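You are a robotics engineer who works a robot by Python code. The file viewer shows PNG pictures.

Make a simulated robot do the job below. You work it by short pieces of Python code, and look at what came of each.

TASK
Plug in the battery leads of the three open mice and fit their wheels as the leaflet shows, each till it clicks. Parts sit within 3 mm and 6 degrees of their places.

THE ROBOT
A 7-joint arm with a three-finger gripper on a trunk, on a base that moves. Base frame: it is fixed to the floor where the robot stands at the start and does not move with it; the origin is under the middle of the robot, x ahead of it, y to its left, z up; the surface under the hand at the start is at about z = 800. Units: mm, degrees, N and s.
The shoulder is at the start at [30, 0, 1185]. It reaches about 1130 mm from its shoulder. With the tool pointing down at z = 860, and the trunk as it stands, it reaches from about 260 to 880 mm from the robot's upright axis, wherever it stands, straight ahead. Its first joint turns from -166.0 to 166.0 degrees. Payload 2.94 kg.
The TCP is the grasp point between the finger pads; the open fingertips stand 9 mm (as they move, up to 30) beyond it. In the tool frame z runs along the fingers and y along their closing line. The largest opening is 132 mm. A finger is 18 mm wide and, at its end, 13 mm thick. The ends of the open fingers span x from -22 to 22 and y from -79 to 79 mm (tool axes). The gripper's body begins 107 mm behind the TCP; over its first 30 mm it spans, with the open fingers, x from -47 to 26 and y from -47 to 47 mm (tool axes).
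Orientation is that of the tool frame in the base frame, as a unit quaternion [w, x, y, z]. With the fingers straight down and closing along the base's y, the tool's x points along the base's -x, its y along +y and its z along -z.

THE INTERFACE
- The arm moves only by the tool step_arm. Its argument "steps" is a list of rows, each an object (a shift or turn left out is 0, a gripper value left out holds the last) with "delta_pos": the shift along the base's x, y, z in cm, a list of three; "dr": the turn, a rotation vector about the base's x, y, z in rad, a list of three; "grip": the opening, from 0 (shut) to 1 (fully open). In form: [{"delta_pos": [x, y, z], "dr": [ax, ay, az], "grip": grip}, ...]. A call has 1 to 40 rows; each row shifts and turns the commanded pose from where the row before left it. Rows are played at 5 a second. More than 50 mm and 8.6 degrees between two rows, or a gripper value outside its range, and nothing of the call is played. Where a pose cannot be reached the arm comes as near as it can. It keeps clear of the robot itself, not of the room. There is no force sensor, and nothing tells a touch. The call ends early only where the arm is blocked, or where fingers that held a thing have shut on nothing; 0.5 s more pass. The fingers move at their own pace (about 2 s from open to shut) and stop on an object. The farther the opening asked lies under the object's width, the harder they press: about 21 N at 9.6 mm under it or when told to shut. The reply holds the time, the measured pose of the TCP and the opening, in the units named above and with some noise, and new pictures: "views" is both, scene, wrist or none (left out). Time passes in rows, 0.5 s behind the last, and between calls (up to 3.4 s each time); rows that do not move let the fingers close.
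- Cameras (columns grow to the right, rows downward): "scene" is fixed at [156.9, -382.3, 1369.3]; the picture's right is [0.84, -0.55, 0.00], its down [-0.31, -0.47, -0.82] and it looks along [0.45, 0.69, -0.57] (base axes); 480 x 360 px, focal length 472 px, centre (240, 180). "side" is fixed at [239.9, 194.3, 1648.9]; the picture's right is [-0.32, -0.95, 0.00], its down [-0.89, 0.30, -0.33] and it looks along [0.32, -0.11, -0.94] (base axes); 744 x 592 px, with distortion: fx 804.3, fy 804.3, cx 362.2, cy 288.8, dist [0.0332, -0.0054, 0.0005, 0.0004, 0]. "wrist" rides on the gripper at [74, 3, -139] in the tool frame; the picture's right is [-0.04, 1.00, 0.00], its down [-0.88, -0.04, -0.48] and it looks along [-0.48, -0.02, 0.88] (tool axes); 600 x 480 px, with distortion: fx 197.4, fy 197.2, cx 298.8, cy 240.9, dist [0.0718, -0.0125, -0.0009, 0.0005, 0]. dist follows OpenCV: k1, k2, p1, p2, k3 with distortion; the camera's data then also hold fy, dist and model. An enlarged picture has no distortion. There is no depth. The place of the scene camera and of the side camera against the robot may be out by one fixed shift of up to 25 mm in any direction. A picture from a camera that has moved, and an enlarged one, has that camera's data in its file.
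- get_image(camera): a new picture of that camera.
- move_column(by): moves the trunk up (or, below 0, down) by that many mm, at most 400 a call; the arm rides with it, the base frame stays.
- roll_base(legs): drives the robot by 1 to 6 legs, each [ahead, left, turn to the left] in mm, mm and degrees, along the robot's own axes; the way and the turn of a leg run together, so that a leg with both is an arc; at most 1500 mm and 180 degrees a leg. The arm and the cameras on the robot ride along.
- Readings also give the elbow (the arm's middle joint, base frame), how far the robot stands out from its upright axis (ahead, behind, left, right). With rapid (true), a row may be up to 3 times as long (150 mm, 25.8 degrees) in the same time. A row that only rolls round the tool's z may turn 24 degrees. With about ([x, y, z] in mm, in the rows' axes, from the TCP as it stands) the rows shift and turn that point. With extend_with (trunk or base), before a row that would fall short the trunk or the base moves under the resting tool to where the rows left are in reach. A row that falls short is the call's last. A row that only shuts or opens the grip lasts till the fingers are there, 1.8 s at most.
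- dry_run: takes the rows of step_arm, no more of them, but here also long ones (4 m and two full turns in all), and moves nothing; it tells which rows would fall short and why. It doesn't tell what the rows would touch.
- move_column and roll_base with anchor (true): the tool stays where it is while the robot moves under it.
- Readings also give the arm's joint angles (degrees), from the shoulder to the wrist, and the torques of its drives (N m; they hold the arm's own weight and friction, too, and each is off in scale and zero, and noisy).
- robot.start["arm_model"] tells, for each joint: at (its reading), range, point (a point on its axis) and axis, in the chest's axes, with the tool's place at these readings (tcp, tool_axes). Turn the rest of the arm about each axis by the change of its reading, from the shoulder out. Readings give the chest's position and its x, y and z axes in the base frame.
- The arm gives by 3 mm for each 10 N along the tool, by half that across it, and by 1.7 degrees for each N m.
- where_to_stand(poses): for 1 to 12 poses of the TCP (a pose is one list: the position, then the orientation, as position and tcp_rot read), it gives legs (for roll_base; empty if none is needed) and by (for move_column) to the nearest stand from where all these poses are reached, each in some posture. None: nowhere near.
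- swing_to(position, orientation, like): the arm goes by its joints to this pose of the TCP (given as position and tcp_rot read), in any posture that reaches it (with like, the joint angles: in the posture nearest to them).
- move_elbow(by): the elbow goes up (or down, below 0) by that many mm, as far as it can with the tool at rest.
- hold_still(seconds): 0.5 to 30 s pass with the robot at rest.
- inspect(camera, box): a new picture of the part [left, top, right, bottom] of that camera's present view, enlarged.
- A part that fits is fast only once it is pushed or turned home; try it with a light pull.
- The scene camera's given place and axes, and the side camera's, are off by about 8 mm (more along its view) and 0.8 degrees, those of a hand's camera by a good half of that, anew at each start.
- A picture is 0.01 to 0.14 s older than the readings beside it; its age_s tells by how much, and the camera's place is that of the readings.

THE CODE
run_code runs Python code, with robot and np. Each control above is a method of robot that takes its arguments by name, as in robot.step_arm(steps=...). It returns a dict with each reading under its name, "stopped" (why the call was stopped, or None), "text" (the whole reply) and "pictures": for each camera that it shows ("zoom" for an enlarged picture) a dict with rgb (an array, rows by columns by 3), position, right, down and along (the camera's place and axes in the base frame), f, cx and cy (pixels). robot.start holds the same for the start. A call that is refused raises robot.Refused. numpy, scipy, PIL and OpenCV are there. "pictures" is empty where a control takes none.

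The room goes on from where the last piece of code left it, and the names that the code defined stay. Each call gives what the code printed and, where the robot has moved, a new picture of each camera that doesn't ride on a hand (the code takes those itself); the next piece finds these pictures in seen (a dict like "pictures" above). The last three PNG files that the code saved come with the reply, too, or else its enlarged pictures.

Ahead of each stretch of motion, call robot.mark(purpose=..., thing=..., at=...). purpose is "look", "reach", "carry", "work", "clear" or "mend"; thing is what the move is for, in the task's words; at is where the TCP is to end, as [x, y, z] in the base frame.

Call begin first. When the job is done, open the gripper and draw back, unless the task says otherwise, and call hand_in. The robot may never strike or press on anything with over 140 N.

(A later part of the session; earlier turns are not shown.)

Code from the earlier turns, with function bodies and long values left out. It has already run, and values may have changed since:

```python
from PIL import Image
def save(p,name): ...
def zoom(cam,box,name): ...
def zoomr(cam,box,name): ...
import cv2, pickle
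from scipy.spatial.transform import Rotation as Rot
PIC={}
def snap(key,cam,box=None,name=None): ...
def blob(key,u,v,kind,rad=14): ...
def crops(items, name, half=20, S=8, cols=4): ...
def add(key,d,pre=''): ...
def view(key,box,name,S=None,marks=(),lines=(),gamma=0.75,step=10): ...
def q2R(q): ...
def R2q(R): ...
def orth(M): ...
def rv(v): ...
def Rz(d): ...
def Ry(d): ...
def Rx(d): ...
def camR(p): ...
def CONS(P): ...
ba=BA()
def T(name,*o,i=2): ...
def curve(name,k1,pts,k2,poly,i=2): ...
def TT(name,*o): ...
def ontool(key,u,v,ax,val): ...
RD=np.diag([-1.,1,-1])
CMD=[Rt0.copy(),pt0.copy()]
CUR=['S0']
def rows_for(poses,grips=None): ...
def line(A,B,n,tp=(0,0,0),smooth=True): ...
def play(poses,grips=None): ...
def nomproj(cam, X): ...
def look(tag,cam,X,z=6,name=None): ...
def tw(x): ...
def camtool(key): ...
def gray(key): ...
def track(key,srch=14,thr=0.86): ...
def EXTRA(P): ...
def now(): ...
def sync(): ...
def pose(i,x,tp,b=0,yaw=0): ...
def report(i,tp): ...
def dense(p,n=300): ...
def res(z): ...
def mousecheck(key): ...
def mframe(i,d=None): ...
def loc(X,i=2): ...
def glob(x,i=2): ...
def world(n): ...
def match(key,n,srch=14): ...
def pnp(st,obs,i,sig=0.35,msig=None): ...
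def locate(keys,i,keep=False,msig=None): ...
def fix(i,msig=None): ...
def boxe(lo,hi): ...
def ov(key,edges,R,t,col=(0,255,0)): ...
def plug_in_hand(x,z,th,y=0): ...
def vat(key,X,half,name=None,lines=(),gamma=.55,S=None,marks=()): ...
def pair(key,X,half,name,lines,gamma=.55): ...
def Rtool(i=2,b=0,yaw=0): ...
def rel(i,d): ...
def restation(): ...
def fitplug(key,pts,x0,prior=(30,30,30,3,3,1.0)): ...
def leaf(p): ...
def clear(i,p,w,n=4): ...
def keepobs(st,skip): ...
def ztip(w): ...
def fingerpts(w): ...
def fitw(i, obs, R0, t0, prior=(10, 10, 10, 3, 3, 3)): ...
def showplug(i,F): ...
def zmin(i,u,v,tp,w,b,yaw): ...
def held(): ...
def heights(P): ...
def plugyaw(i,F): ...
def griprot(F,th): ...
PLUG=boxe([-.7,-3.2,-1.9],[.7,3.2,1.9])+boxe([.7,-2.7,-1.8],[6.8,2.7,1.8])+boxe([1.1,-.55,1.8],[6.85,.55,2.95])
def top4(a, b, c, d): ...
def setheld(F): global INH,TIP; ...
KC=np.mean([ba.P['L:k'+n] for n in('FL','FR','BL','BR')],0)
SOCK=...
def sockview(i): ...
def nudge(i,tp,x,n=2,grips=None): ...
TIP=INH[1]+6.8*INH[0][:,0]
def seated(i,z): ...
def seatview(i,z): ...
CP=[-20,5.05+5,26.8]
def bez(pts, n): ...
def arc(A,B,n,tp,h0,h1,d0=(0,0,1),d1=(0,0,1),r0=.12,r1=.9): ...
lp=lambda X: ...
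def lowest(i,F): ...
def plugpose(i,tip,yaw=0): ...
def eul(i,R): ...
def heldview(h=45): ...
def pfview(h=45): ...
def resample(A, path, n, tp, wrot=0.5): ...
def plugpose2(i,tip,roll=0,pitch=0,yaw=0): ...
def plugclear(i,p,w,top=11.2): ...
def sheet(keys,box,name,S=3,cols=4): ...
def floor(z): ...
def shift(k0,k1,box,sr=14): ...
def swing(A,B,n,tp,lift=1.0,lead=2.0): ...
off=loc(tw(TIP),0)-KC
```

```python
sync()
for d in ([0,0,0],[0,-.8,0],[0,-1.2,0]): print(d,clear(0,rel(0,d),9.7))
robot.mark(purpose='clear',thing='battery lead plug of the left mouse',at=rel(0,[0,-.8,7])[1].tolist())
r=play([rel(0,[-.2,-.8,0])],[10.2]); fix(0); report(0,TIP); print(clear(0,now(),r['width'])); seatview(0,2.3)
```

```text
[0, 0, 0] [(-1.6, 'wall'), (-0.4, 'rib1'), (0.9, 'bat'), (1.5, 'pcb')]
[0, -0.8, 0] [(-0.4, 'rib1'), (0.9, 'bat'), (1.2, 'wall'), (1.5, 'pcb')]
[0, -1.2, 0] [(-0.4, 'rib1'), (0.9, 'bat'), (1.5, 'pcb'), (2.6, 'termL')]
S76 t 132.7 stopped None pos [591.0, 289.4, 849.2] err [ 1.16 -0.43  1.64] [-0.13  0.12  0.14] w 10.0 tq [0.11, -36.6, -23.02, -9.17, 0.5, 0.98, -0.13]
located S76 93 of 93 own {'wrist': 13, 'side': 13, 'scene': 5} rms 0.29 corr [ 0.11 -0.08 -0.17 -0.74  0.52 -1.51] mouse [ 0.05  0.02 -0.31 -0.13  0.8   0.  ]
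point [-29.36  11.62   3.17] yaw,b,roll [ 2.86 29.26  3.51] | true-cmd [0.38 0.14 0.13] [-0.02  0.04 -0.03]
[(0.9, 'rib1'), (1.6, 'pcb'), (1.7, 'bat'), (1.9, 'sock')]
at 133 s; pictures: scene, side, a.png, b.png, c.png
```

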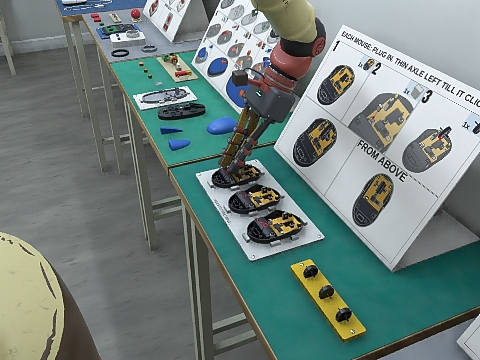

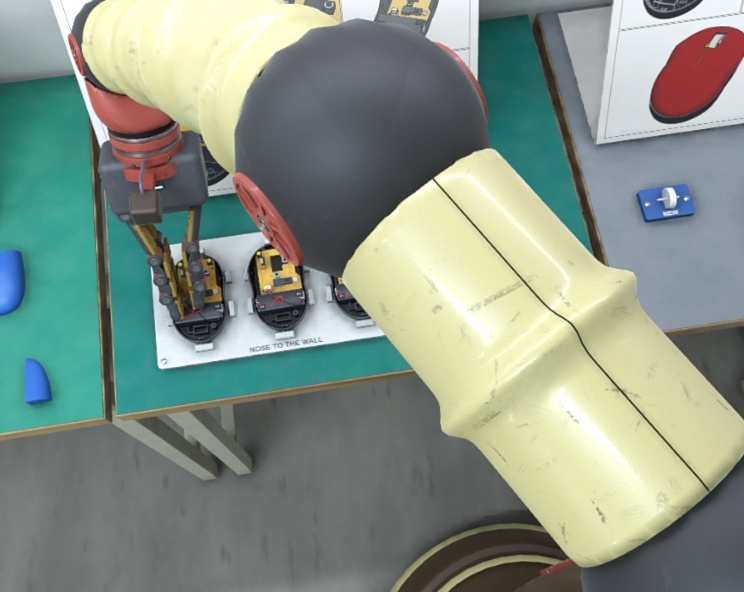

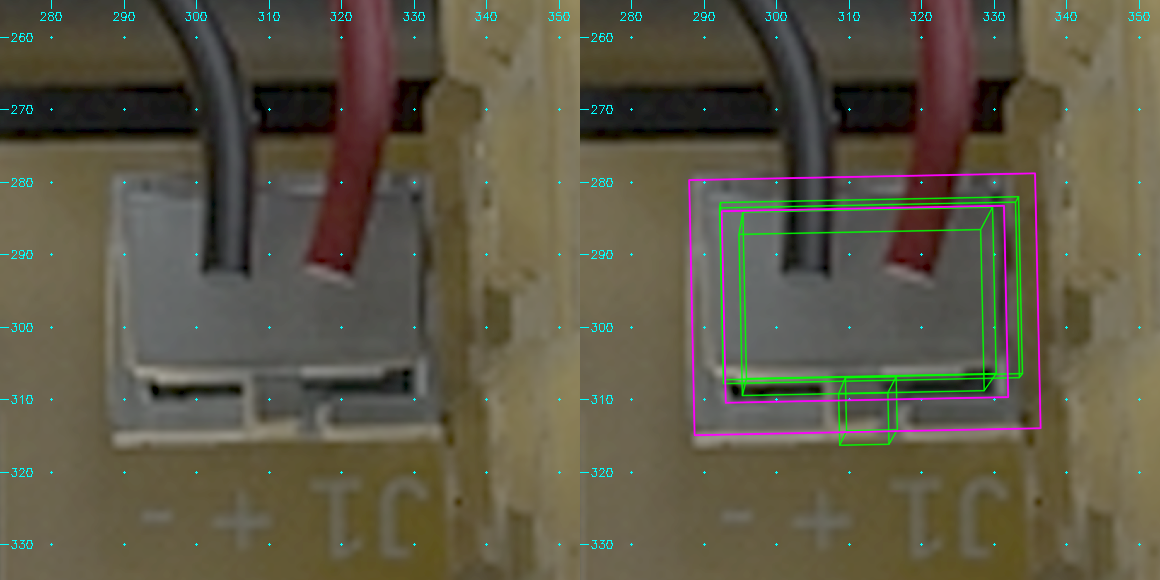

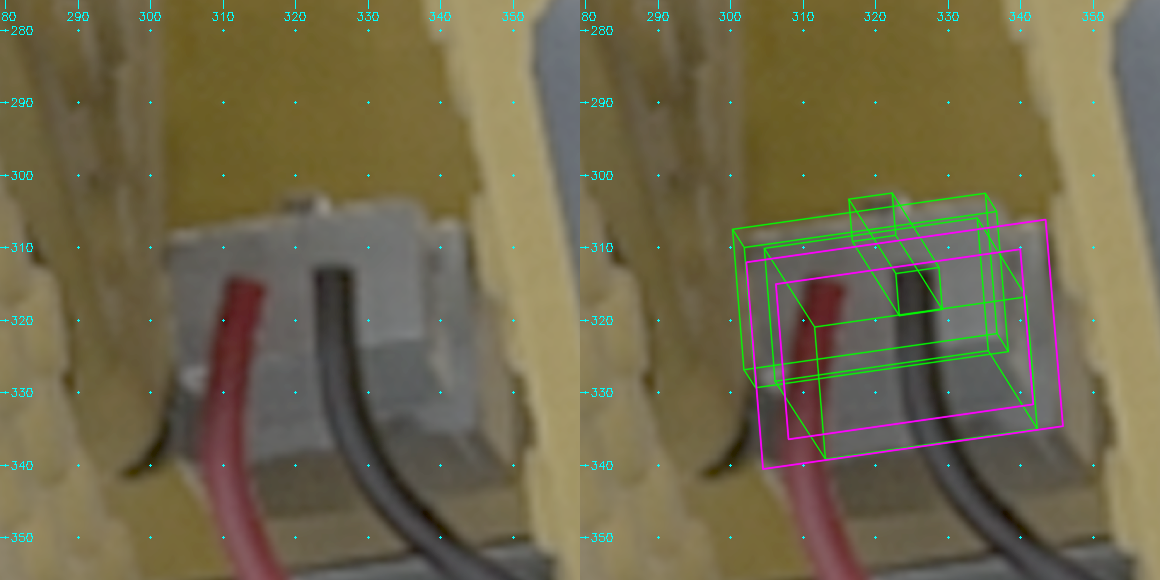

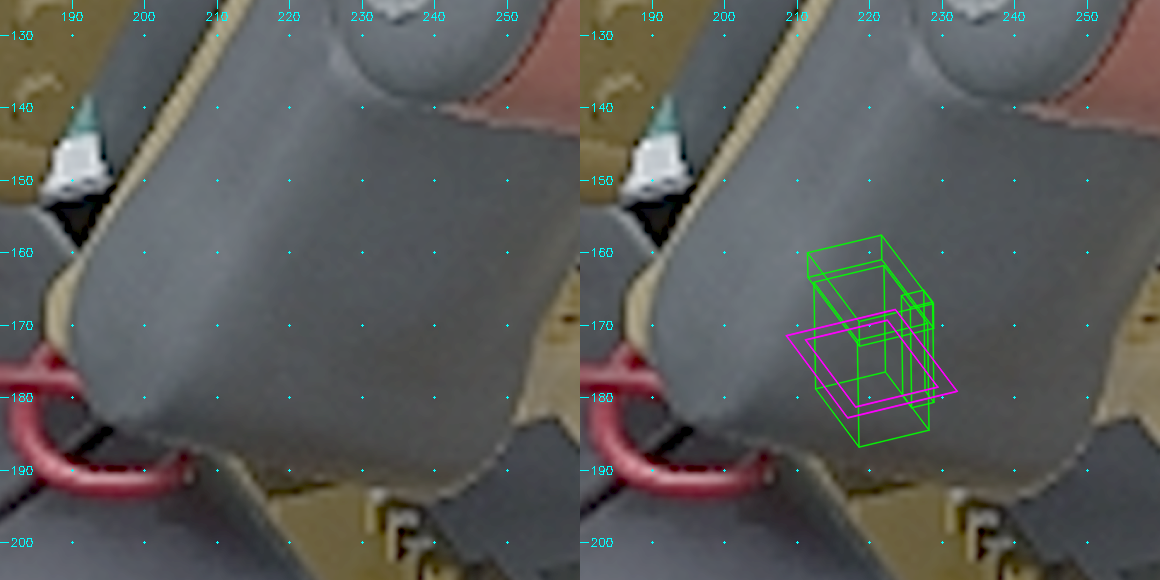

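```python
sync(); Rm=ba.mouse(0)[0]; R=Rm@Rx(2)@Rm.T@Rtool(0,27.5,0.5); B=(R,glob([KC[0]+.1,KC[1]-.3,15],0)-R@np.array(CP))
A1=rel(0,[0,.8,7])
path=[rel(0,[0,.5,1.5]),rel(0,[0,.7,4.2]),A1]+arc(A1,B,5,CP,7,3)[1:]
for p in path: print(loc(p[1]+p[0]@np.array(CP),0),eul(0,p[0]),plugclear(0,p,9.9),clear(0,p,9.9,2))
assert min(plugclear(0,p,9.9) for p in path)>0.3
robot.mark(purpose='reach',thing='top of the battery lead plug of the left mouse',at=B[1].tolist())
r=play(path); fix(0); report(0,CP)
off=loc(tw(CP),0)-KC; print(off)
vat(CUR[0]+'c',glob(KC,0),60,'c.png'); vat(CUR[0]+'s',glob(KC,0),100,'b.png')
```

```text
[-20.62  22.43   6.06] [ 2.86 29.26  3.51] 1.1 [(1.5, 'rib1'), (2.4, 'wall')]
[-20.62  22.63   8.76] [ 2.86 29.26  3.51] 7.7 [(4.2, 'rib1'), (4.4, 'wall')]
[-20.62  22.73  11.56] [ 2.86 29.26  3.51] 12.3 [(6.9, 'wall'), (7.0, 'rib1')]
[-22.38  20.97  17.38] [ 2.45 28.82  3.2 ] 7.4 [(13.4, 'bat'), (13.6, 'sock')]
[-26.68  16.63  17.93] [ 1.67 27.97  2.59] 4.6 [(11.2, 'sock'), (11.5, 'bat')]
[-30.04  13.24  16.79] [ 1.23 27.48  2.25] 2.7 [(9.0, 'sock'), (9.2, 'bat')]
[-30.37  12.91  15.  ] [ 1.23 27.48  2.25] 0.9 [(7.2, 'bat'), (7.2, 'sock')]
S77 t 134.5 stopped None pos [576.8, 283.9, 859.6] err [-1.19  0.32  1.42] [-0.03 -0.29  0.13] w 10.0 tq [0.89, -34.75, -22.63, -9.37, 0.38, 1.06, -0.03]
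located S77 90 of 91 own {'wrist': 13, 'side': 8, 'scene': 7} rms 0.27 corr [-0.08  0.01 -0.14  0.11 -0.17 -0.75] mouse [ 0.02  0.03 -0.33 -0.13  0.78 -0.01]
point [-31.29  12.85  15.7 ] yaw,b,roll [ 1.18 27.18  2.18] | true-cmd [-0.92 -0.07  0.69] [-0.1  -0.28 -0.01]
[-0.83 -0.36 10.76]
at 135 s; pictures: scene, side, c.png, b.png
```

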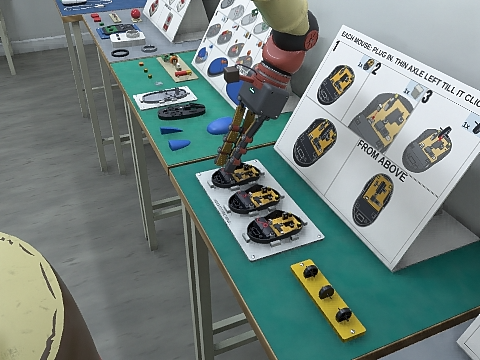

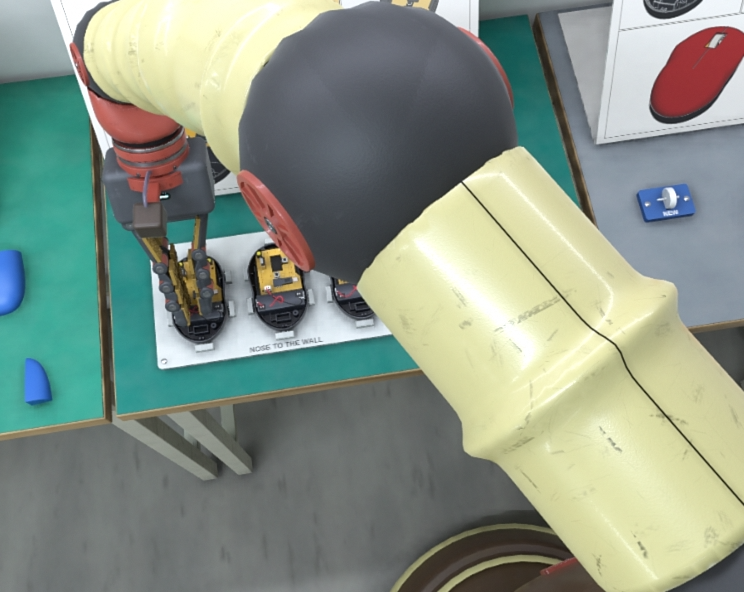

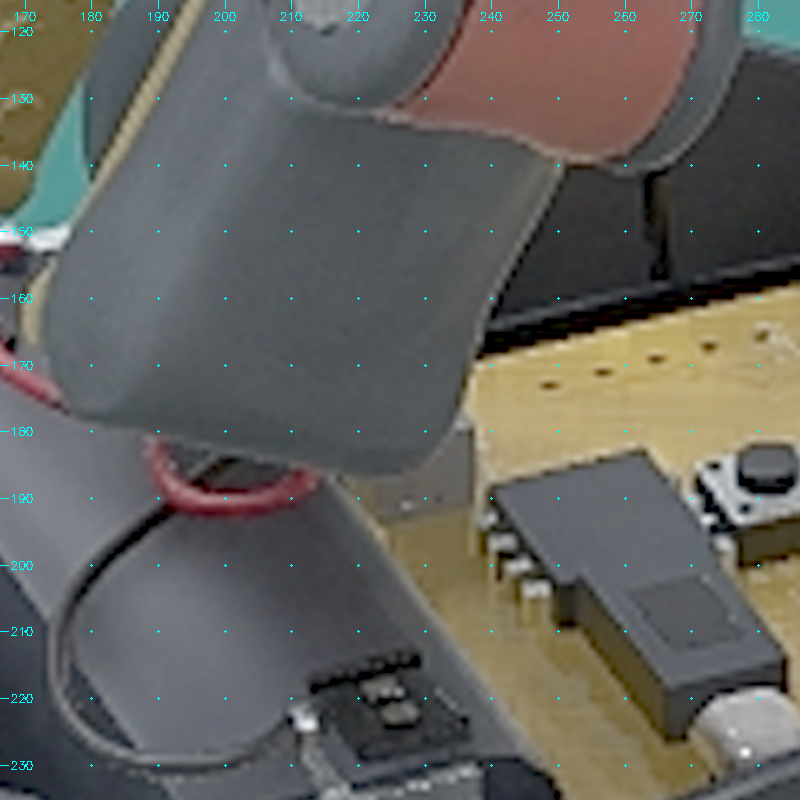

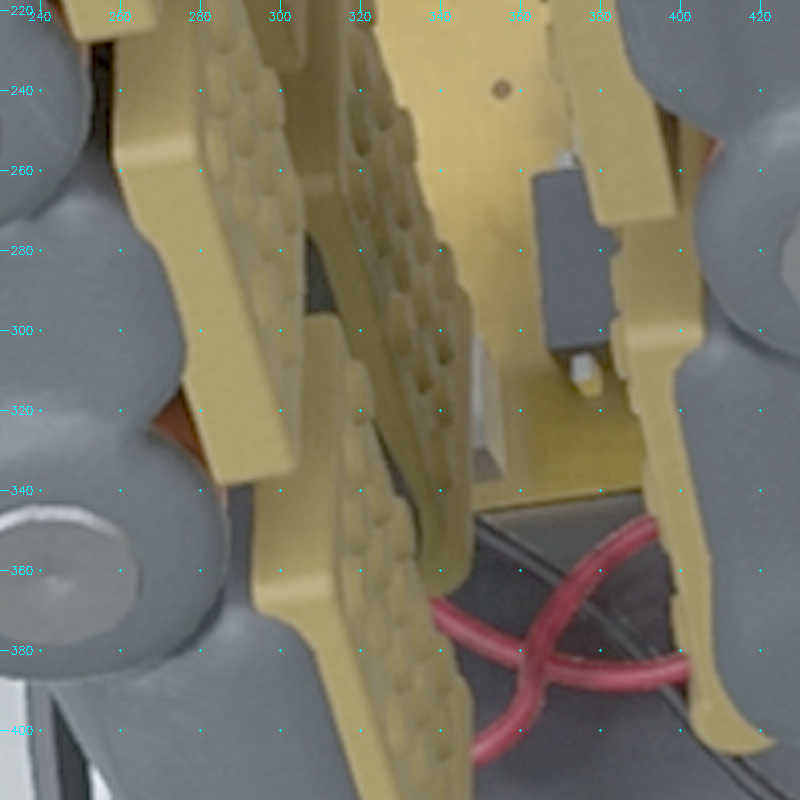

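```python
sync(); B=rel(0,[0.1,0,-11.0])
robot.mark(purpose='work',thing='battery lead plug of the left mouse: press till it clicks',at=rel(0,[.8,0,-5.8])[1].tolist())
r=play([rel(0,[.4,0,-1.1]),rel(0,[.8,0,-3.8]),rel(0,[.6,0,-7.2]),rel(0,[.3,0,-9.9]),B]); fix(0); report(0,CP); print(clear(0,now(),r['width']),plugclear(0,now(),r['width'],0))
vat(CUR[0]+'s',glob(KC,0),80,'b.png')
print(r['text'])
```

```text
S78 t 135.8 stopped None pos [576.8, 283.1, 853.8] err [-0.21 -0.61  5.95] [ 0.27 -0.13 -0.03] w 9.5 tq [1.13, -30.03, -19.29, -8.06, -0.04, -0.39, -0.03]
located S78 89 of 89 own {'wrist': 15, 'side': 8, 'scene': 4} rms 0.29 corr [-0.04 -0.05  0.07  1.14 -0.25 -1.09] mouse [ 0.01  0.06 -0.34 -0.18  0.79 -0.06]
point [-30.01  12.29   9.68] yaw,b,roll [ 1.35 27.03  2.46] | true-cmd [ 1.13 -0.56  4.92] [ 0.22 -0.18  0.04]
[(1.9, 'bat'), (1.9, 'sock'), (6.9, 'pcb'), (8.3, 'blockR')] 6.9
t: 135.8
position: [576.8, 283.1, 853.8]
tcp_rot: [-0.232, 0.075, 0.969, 0.038]
width: 9.5
joint angles: [-20.8, 48.0, 24.4, 63.7, 16.3, 67.4, 20.1]
joint torques: [1.13, -30.03, -19.29, -8.06, -0.04, -0.39, -0.03]
elbow: [393.8, 137.9, 1365.4]
joints allow a turn about the tool's z of: [150.0, -190.0]
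trunk travel left (down, up): [-248.0, 292.0]
robot x, y, heading: [3.4, 1.2, -0.1]
stands out: [755.0, 270.0, 319.0, 270.0]
chest position: [6.1, 2.8, 1186.9]
chest axes: [[1.0, 0.0, -0.0047], [0.0, 1.0, -0.0025], [0.0047, 0.0025, 1.0]]
at 136 s; pictures: scene, side, b.png
```

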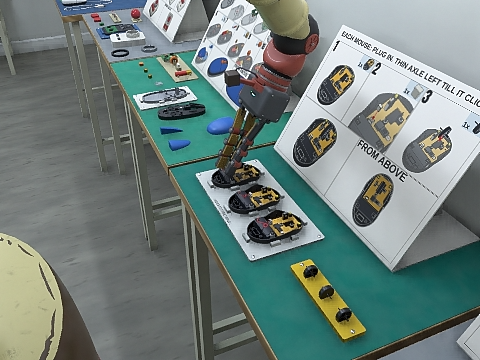

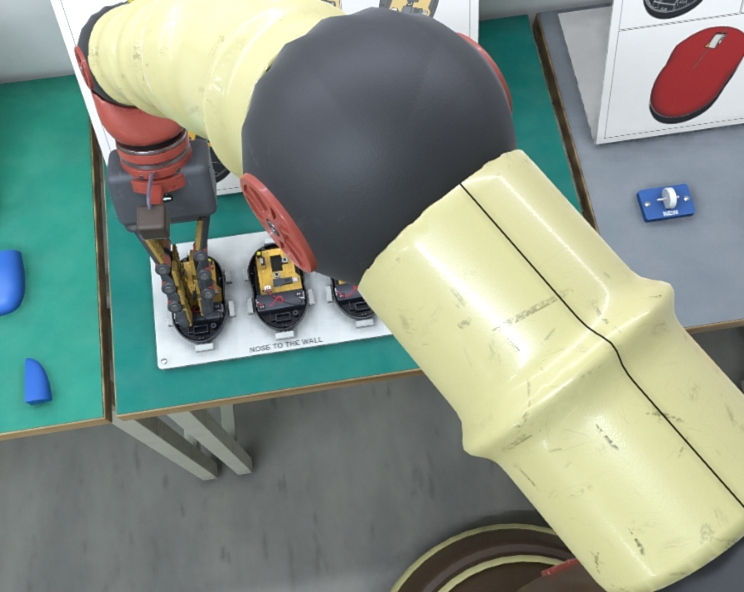

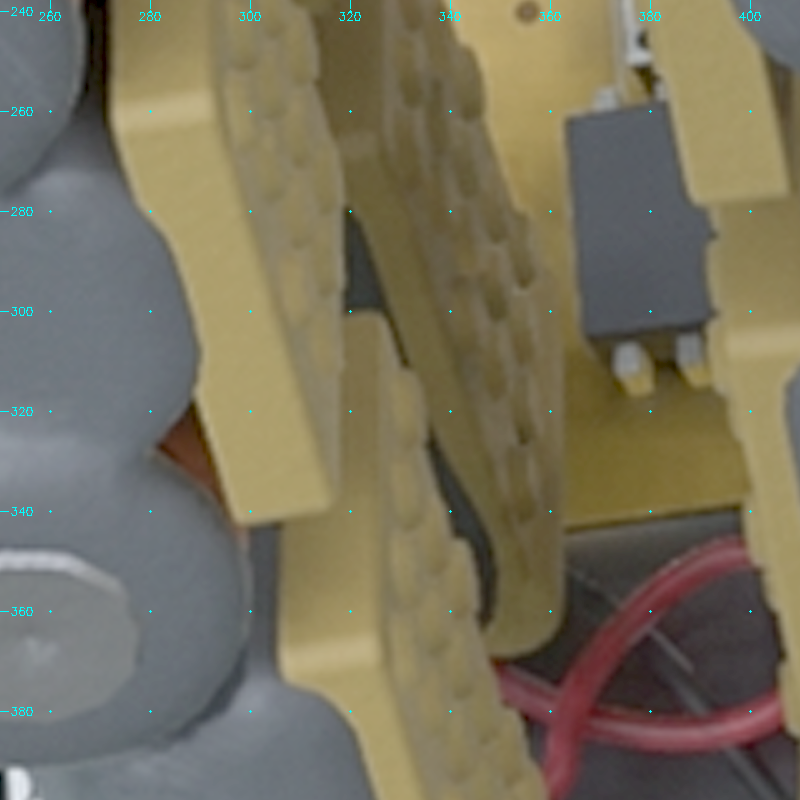

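```python
WP={0:dict(thin=[(73,322),(134,49),(459,261)],thick=[(204,303),(170,97),(391,254)]),1:dict(thin=[(453,267),(246,197),(260,239)],thick=[(323,285),(206,143),(329,247)]),2:dict(thin=[(551,251),(278,240),(209,233)],thick=[(682,233),(322,296),(138,226)])}
R2,t2=ba.mouse(2)
for j in WP:
    for e in WP[j]:
        X=ba.tri([(k,*p) for k,p in zip(('s0w','c0w','w0b'),WP[j][e])]); 
        print(j,e,X if isinstance(X,tuple) else '',((X[0] if isinstance(X,tuple) else X)-t2)@R2)
view('s0w',[40,180,280,400],'a.png',gamma=.5,step=20); view('c0w',[90,10,260,210],'b.png',gamma=.5,step=20); view('w0b',[240,180,480,320],'c.png',gamma=.5,step=20)
print([k for k in PIC if not k.startswith('S')])
```

```text
0 thin (array([538.74,   1.47, 814.17]), [0.19, 0.24, 0.32]) [ -27.54 -106.27    3.64]
0 thick (array([534.55, -23.25, 814.18]), [0.21, 0.05, 0.2]) [ -27.57 -131.34    3.65]
1 thin (array([526.61, -70.69, 813.66]), [0.14, 0.13, 0.07]) [ -27.53 -179.45    3.13]
1 thick (array([530.91, -45.87, 814.  ]), [0.22, 0.22, 0.25]) [ -27.41 -154.25    3.46]
2 thin (array([523.65, -89.4 , 813.13]), [0.27, 0.02, 0.27]) [ -27.34 -198.38    2.6 ]
2 thick (array([ 519.11, -114.11,  814.41]), [0.2, 0.03, 0.21]) [ -27.73 -223.51    3.87]
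['w0a', 'w0b', 'w0c', 's0m0', 's0m1', 's0m2', 's0w', 'c0w', 'c0m0', 'c0m1', 'c0m2', 'c0f2', 'c0f1', 'w0f2', 'c0', 's0', 'w0', 'sL', 'wL', 'sf', 'sf2', 's0t', 'Lz', 'leafF']
at 136 s; pictures: a.png, b.png, c.png
```

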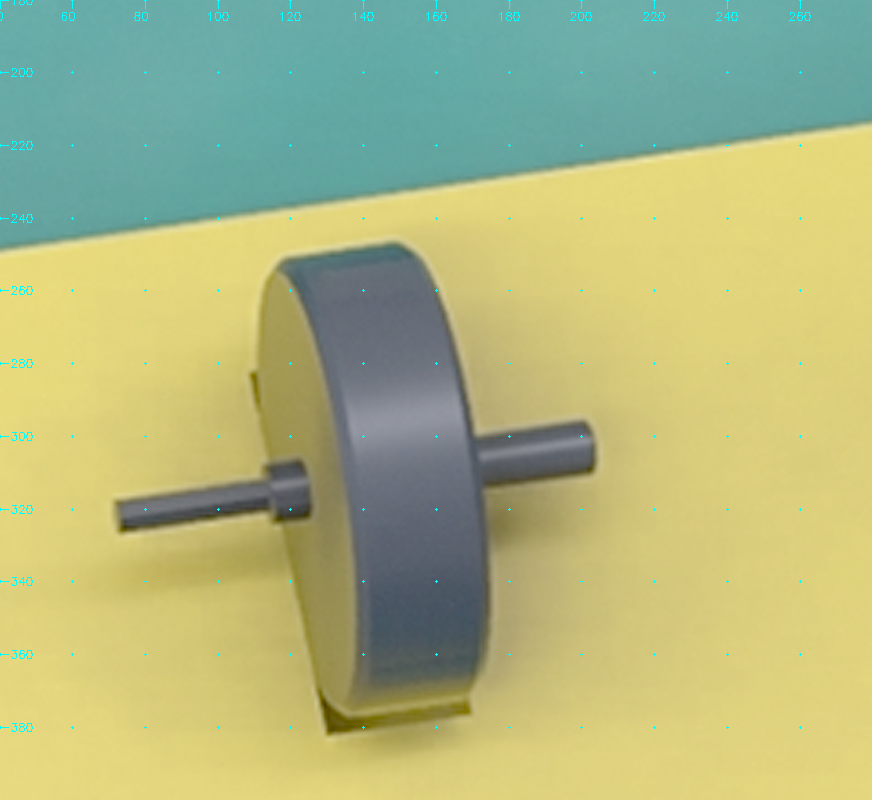

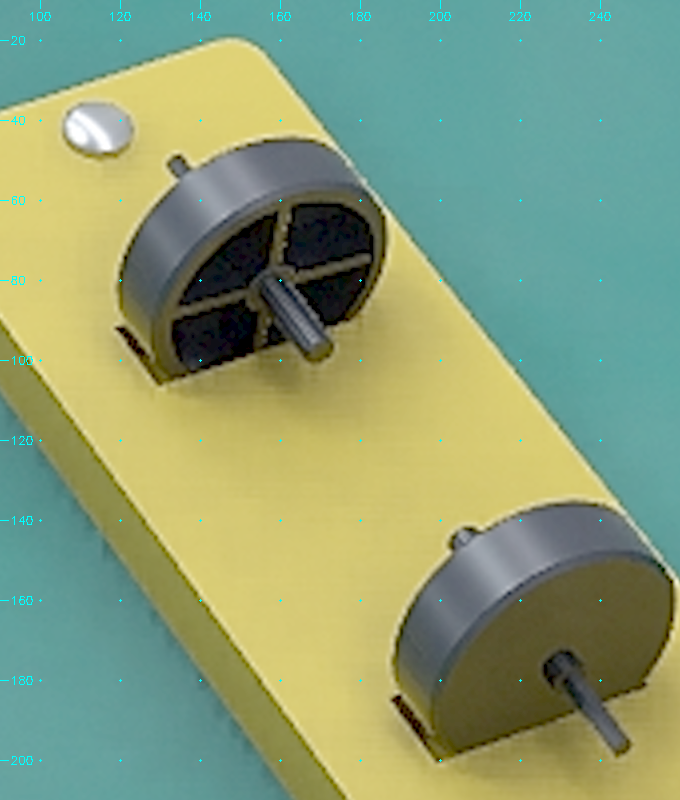

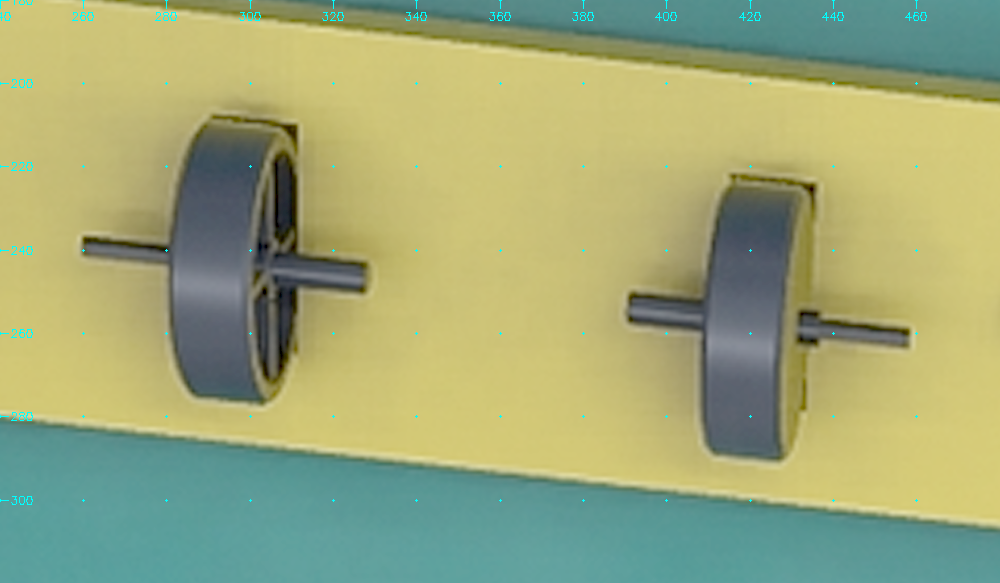

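```python
def circ(y,r,n=32): 
    a=np.linspace(0,2*np.pi,n+1); P=np.c_[r*np.cos(a),np.full(n+1,y),r*np.sin(a)]; return [(P[j],P[j+1]) for j in range(n)]
YT,YK,HW,WR=13.6,-11.5,3.35,12.0
def mkwheel():
    global WHEEL
    WHEEL=circ(HW,WR)+circ(-HW,WR)+circ(YT,.85,12)+circ(5.3,.85,12)+circ(5.3,1.55,12)+circ(YK,1.35,12)+[(np.array([0,YK,0.]),np.array([0,YT,0.]))]
mkwheel()
def wframe(thin,thick):
    y=(thin-thick)/np.linalg.norm(thin-thick); x=np.cross(y,[0,0,1]); x/=np.linalg.norm(x); return np.c_[x,y,np.cross(x,y)],(thin+thick)/2-y*(YT+YK)/2
WF={j:wframe(*[ba.tri([(k,*p) for k,p in zip(('s0w','c0w','w0b'),WP[j][e])])[0] for e in('thin','thick')]) for j in WP}
def tile(ims,name,cols=3,sz=500):
    ims=[cv2.resize(i,(sz,sz),interpolation=cv2.INTER_AREA) for i in ims]
    while len(ims)%cols: ims.append(np.zeros_like(ims[0]))
    Image.fromarray(np.vstack([np.hstack(ims[j:j+cols]) for j in range(0,len(ims),cols)])).save(name)
tile([vat(k,WF[j][1],h,None,ov(k,WHEEL,*WF[j]),.5,S=250/h) for j in (0,1) for k,h in(('s0w',80),('c0w',45),('w0b',45))],'a.png')
EH=np.array([0,11.6,8.45])
def encl(): return [(a+[0,0,8.45],b+[0,0,8.45]) for a,b in circ(11.6,.85,12)+circ(-6.5,1.35,12)]
k=CUR[0]; ks=[(look('e1','scene',glob([0,3,8],1),6),1),(look('e2','scene',glob([0,3,8],2),6),2),(look('e3','wrist',glob([0,3,8],1),6),1),(look('e4','wrist',glob([0,3,8],2),6),2)]
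tile([vat(kk,glob([0,3,8],i),h,None,(),.6,S=300/h) for (kk,i),h in zip(ks,(35,35,80,60))],'b.png',2,600)
tile([vat(kk,glob([0,3,8],i),h,None,ov(kk,encl(),*mframe(i)),.6,S=300/h) for (kk,i),h in zip(ks,(35,35,80,60))],'c.png',2,600)
```

```text
at 136 s; pictures: a.png, b.png, c.png
```

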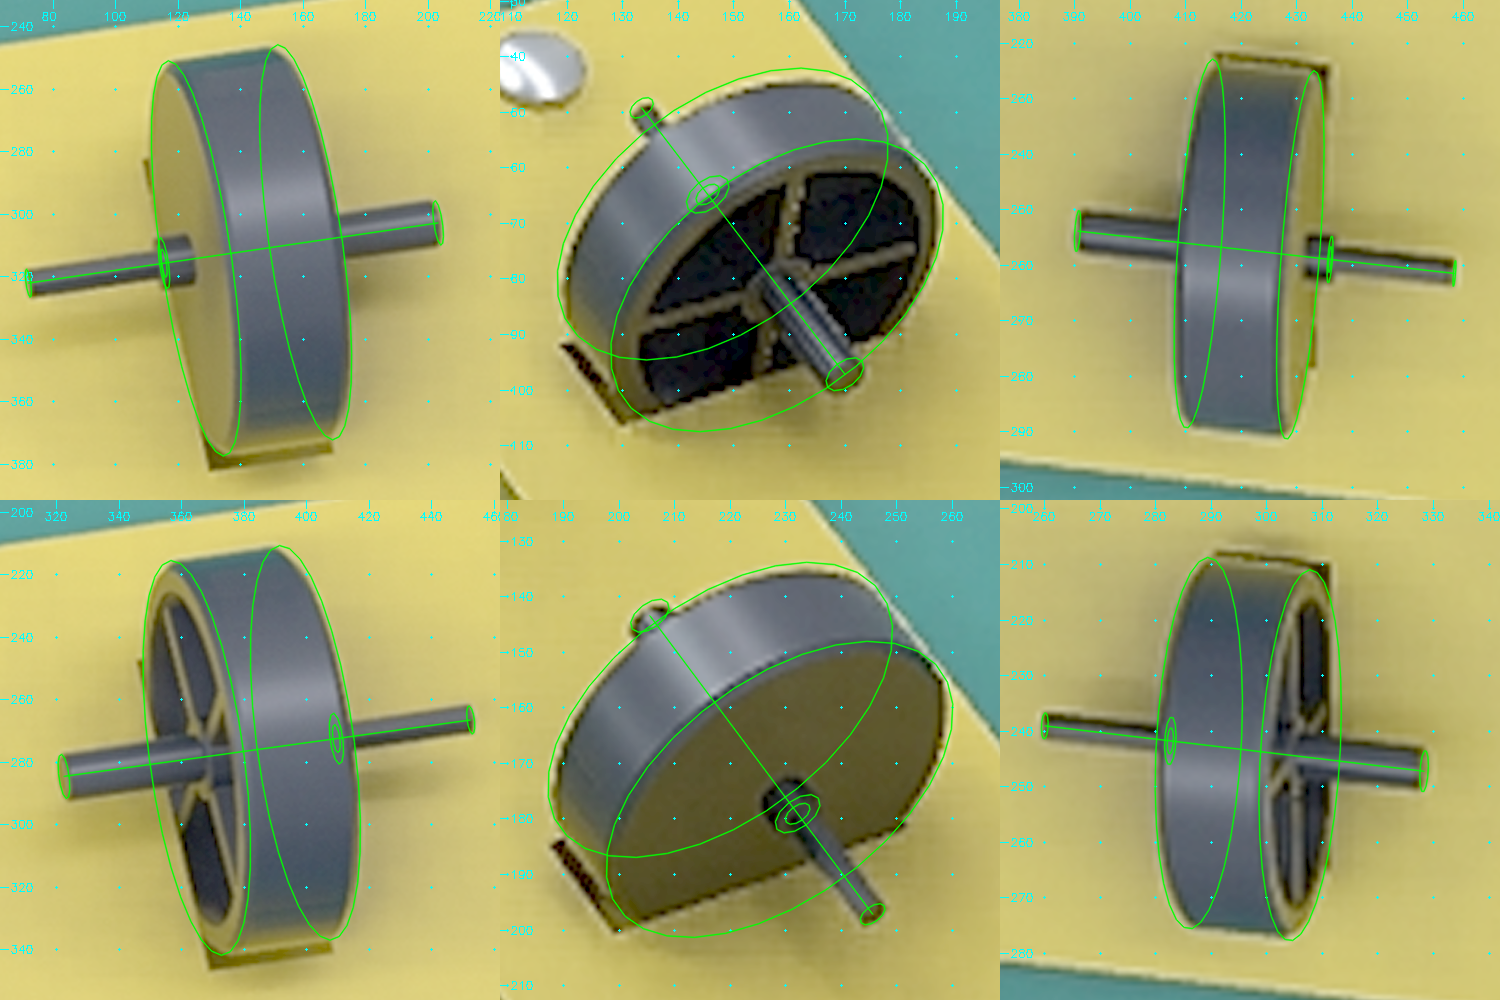

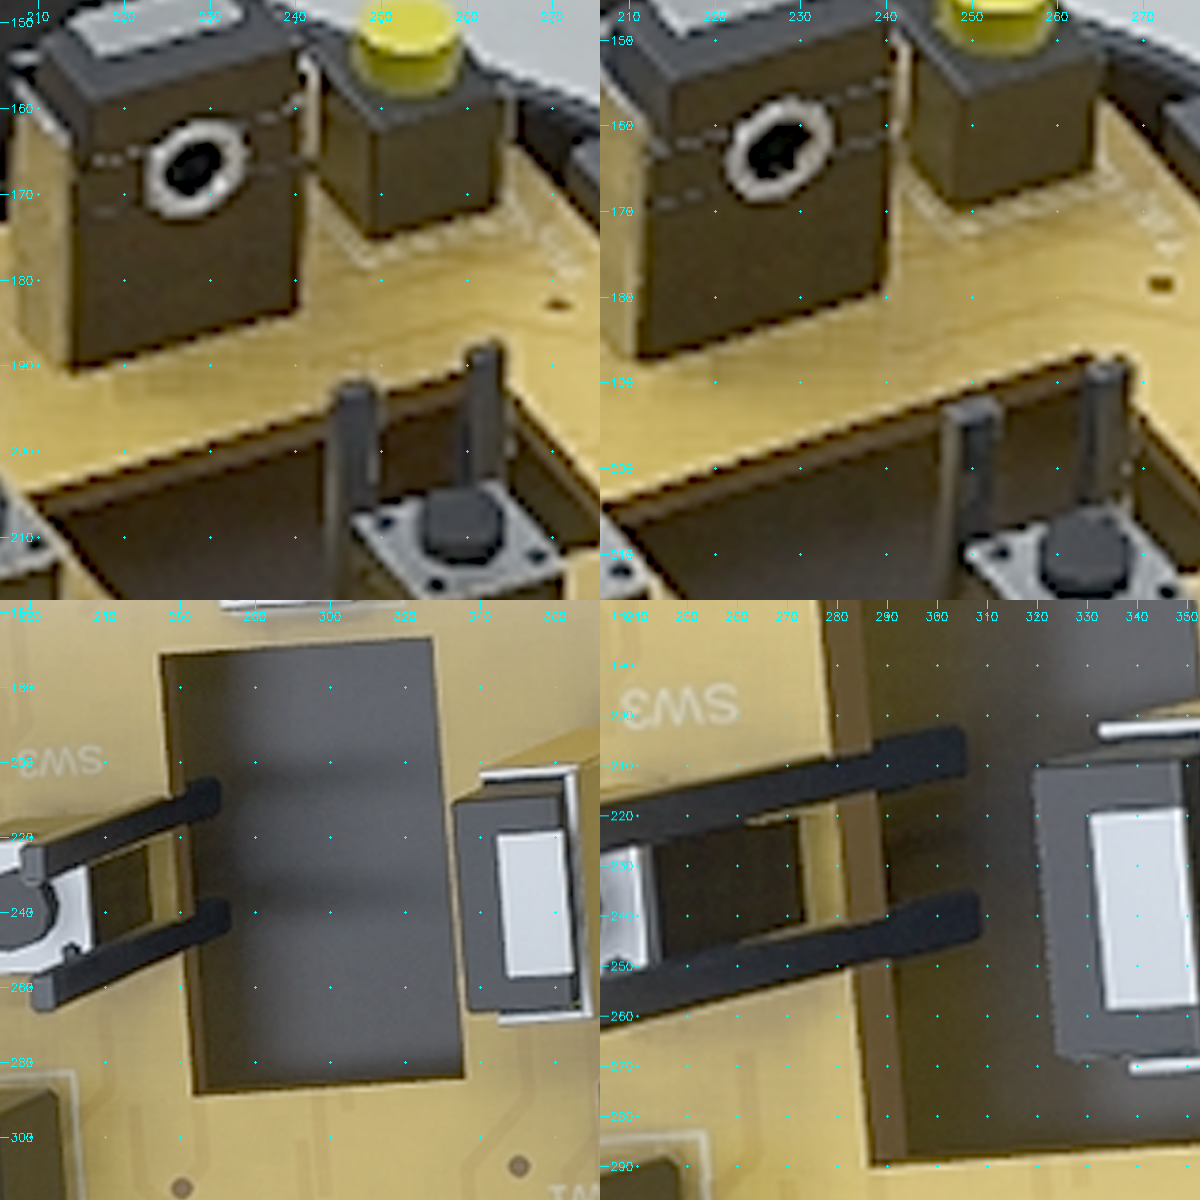

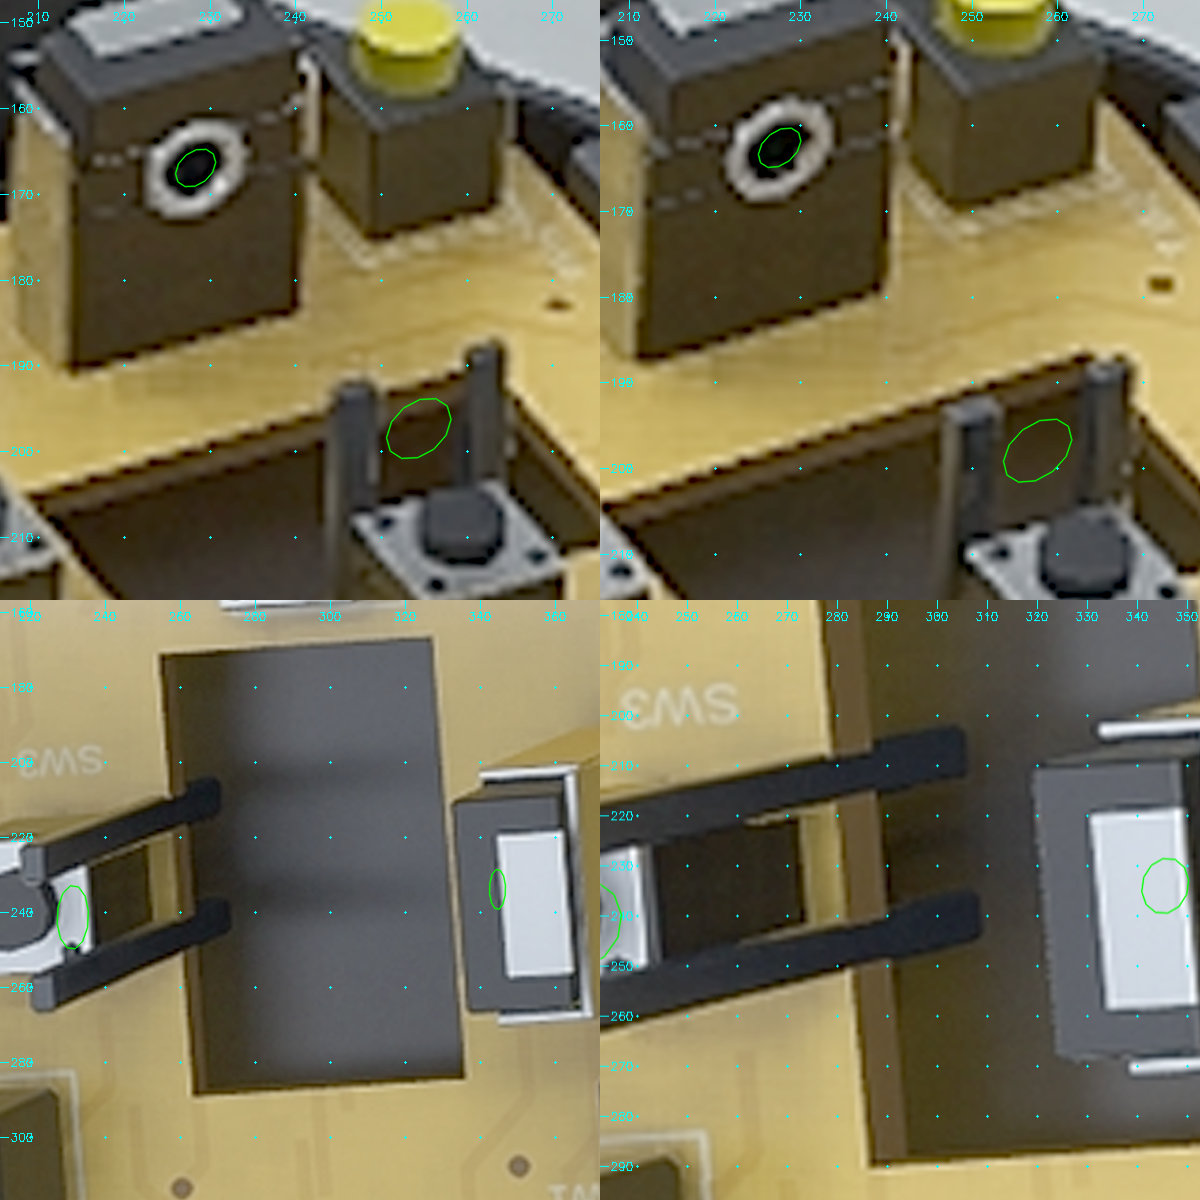

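```python
WR=11.9; mkwheel()
WC=np.array([0,0,34.3])
def travel(A,B,n,tp,h0,h1,r0=.12,r1=.8,v0=10,v1=12):
    # straight up by v0, smooth arch, straight down by v1; eased timing along the way
    tp=np.array(tp,float); a=A[1]+A[0]@tp; b=B[1]+B[0]@tp; up=np.array([0,0,1.])
    C=np.array([a+v0*up,a+h0*up,a+h0*up,b+h1*up,b+h1*up,b+v1*up]); s=np.linspace(0,1,600)[:,None]
    from math import comb
    P=np.vstack([a,sum(comb(5,j)*s**j*(1-s)**(5-j)*C[j] for j in range(6)),b]); L=np.r_[0,np.cumsum(np.linalg.norm(np.diff(P,axis=0),axis=1))]
    q=np.arange(1,n+1)/n; e=.6*(10*q**3-15*q**4+6*q**5)+.4*(1-np.cos(np.pi*q))/2
    X=np.c_[[np.interp(e*L[-1],L,P[:,j]) for j in range(3)]].T
    w=Rot.from_matrix(B[0]@A[0].T).as_rotvec(); k=np.clip((q-r0)/(r1-r0),0,1); k=.5*k+.5*k*k*(3-2*k)
    return [(rv(w*kk)@A[0],x-rv(w*kk)@A[0]@tp) for x,kk in zip(X,k)]
R=ba.mouse(2)[0]@RD; B=(R,WF[0][1]+[0,0,1.5]-R@WC)
path=travel(CMD,B,17,WC,45,50,r0=.14,r1=.82,v0=12,v1=10)
grips=[None]*4+[17]+[None]*12
rows=rows_for(path,grips)
for p,rw in zip(path,rows): print((p[1]+p[0]@WC-t2)@R2,eul(2,p[0]),min(clear(i,p,17,1)[0] for i in range(3)),round(np.degrees(np.linalg.norm(rw['dr'])),1),round(10*np.linalg.norm(rw['delta_pos']),1))
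print(robot.dry_run(steps=rows)['text'][:200])
```

```text
[-52.29 179.39   8.44] [ 1.18 27.18  2.18] (-2.7, 'bat') 0.0 1.6
[-52.29 179.39  14.52] [ 1.18 27.18  2.18] (3.4, 'bat') 0.0 6.1
[-52.26 179.04  26.31] [ 1.12 26.34  2.1 ] (15.4, 'bat') 0.8 12.0
[-51.33 167.78  39.13] [ 1.01 24.55  1.93] (27.6, 'termR') 1.8 17.4
[-49.42 144.68  44.92] [ 0.87 22.33  1.72] (35.4, 'termR') 2.2 23.9
[-47.03 115.79  48.08] [ 0.73 19.77  1.5 ] (40.0, 'bat') 2.6 29.1
[-44.3   82.76  49.98] [ 0.59 16.98  1.26] (41.7, 'termR') 2.8 33.0
[-41.36  47.16  50.99] [ 0.46 14.07  1.03] (44.6, 'termR') 2.9 35.6
[-38.35  10.67  51.24] [ 0.34 11.14  0.8 ] (45.0, 'termL') 2.9 36.4
[-35.4  -24.94  50.64] [0.24 8.3  0.59] (46.2, 'bat') 2.8 35.5
[-32.67 -57.98  48.98] [0.15 5.65 0.39] (150.5, 'bat') 2.7 33.0
[-30.29 -86.85  45.65] [0.08 3.3  0.23] (148.0, 'bat') 2.4 29.0
[ -28.41 -109.6    38.75] [0.03 1.36 0.09] (141.9, 'bat') 1.9 23.7
[ -27.59 -119.45   24.63] [-0.  0.  0.] (128.3, 'bat') 1.4 17.2
[ -27.56 -119.86   12.84] [-0.  0.  0.] (116.5, 'bat') 0.0 11.8
[ -27.56 -119.86    6.75] [-0.  0.  0.] (110.4, 'bat') 0.0 6.1
[ -27.56 -119.86    5.15] [-0.  0.  0.] (108.8, 'bat') 0.0 1.6
every row is in reach
at 136 s; pictures: scene, side
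```

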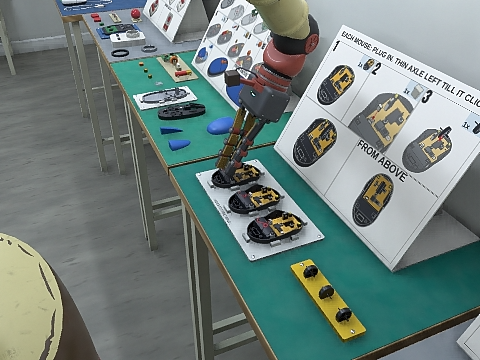

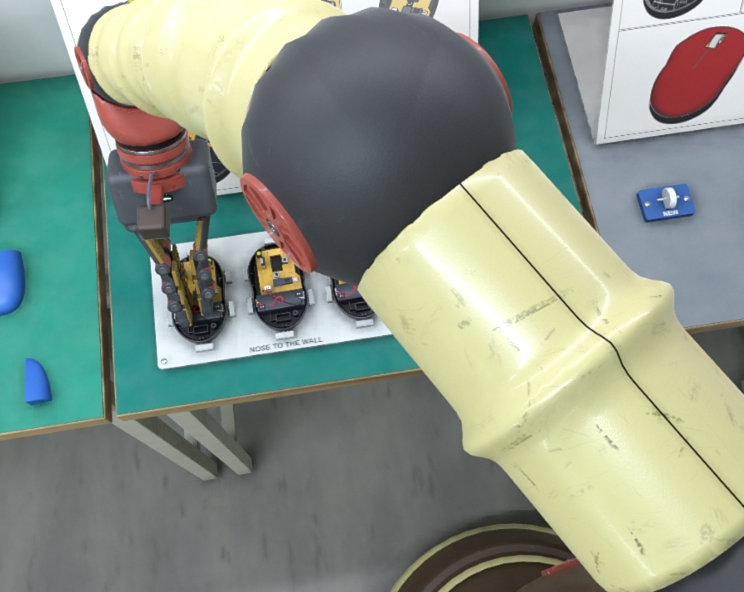

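```python
def fixh(j,i=None):
    ks=[look('w','wrist',tw([0,0,30]),6),look('w1','wrist',glob([-30,0,5],2),3.5),look('w2','wrist',glob([-30,0,5],1),4),look('w3','wrist',WF[1][1],2.2),
        look('c','scene',WF[j][1]+[0,0,8],6),look('s','side',WF[j][1],6)]
    if i is not None: ks+=[look('cm','scene',glob([-28,5,8],i),6),look('sm','side',glob([-28,5,8],i),6)]
    locate(ks,i); R,t=now(); print('wheel in tool',(WF[j][1]-t)@R,'axis',R.T@WF[j][0][:,1]); return ks
def wview(F,extra=lambda k:[],tags=(('w',100),('c',50))):
    for (tag,h),nm in zip(tags,('a.png','b.png','c.png')):
        k=CUR[0]+tag; pair(k,F[1],h,nm,ov(k,WHEEL,*F)+extra(k),gamma=.5)
robot.mark(purpose='reach',thing='wheel for the right mouse',at=B[1].tolist())
r=play(path,grips); fixh(0,0); wview(WF[0]); print(r['joint angles'])
k=CUR[0]; tile([vat(kk,seated(0,1.2)[1],h,None,L,.6,S=250/h) for kk,h in((k+'sm',40),(k+'cm',25)) for L in([],ov(kk,PLUG,*seated(0,1.2))+ov(kk,SOCK,*mframe(0),(255,0,255)))],'c.png',2)
```

```text
S79 t 139.7 stopped None pos [536.1, -12.8, 850.4] err [-0.37 -0.88  0.42] [ 0.11 -0.01  0.14] w 16.7 tq [0.71, -25.49, -19.83, -7.47, -0.03, 0.15, -0.02]
located S79 87 of 87 own {'wrist': 0, 'side': 29, 'scene': 5} rms 0.25 corr [ 0.09  0.1   0.02  0.66 -0.17 -0.21] mouse [-0.01  0.04 -0.41 -0.04  0.6  -0.06]
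wheel in tool [ 0.38  0.86 36.01] axis [-0.  1.  0.]
[1.7, 18.8, 41.0, 94.4, 0.5, 25.6, 7.2]
at 140 s; pictures: scene, side, a.png, b.png, c.png
```

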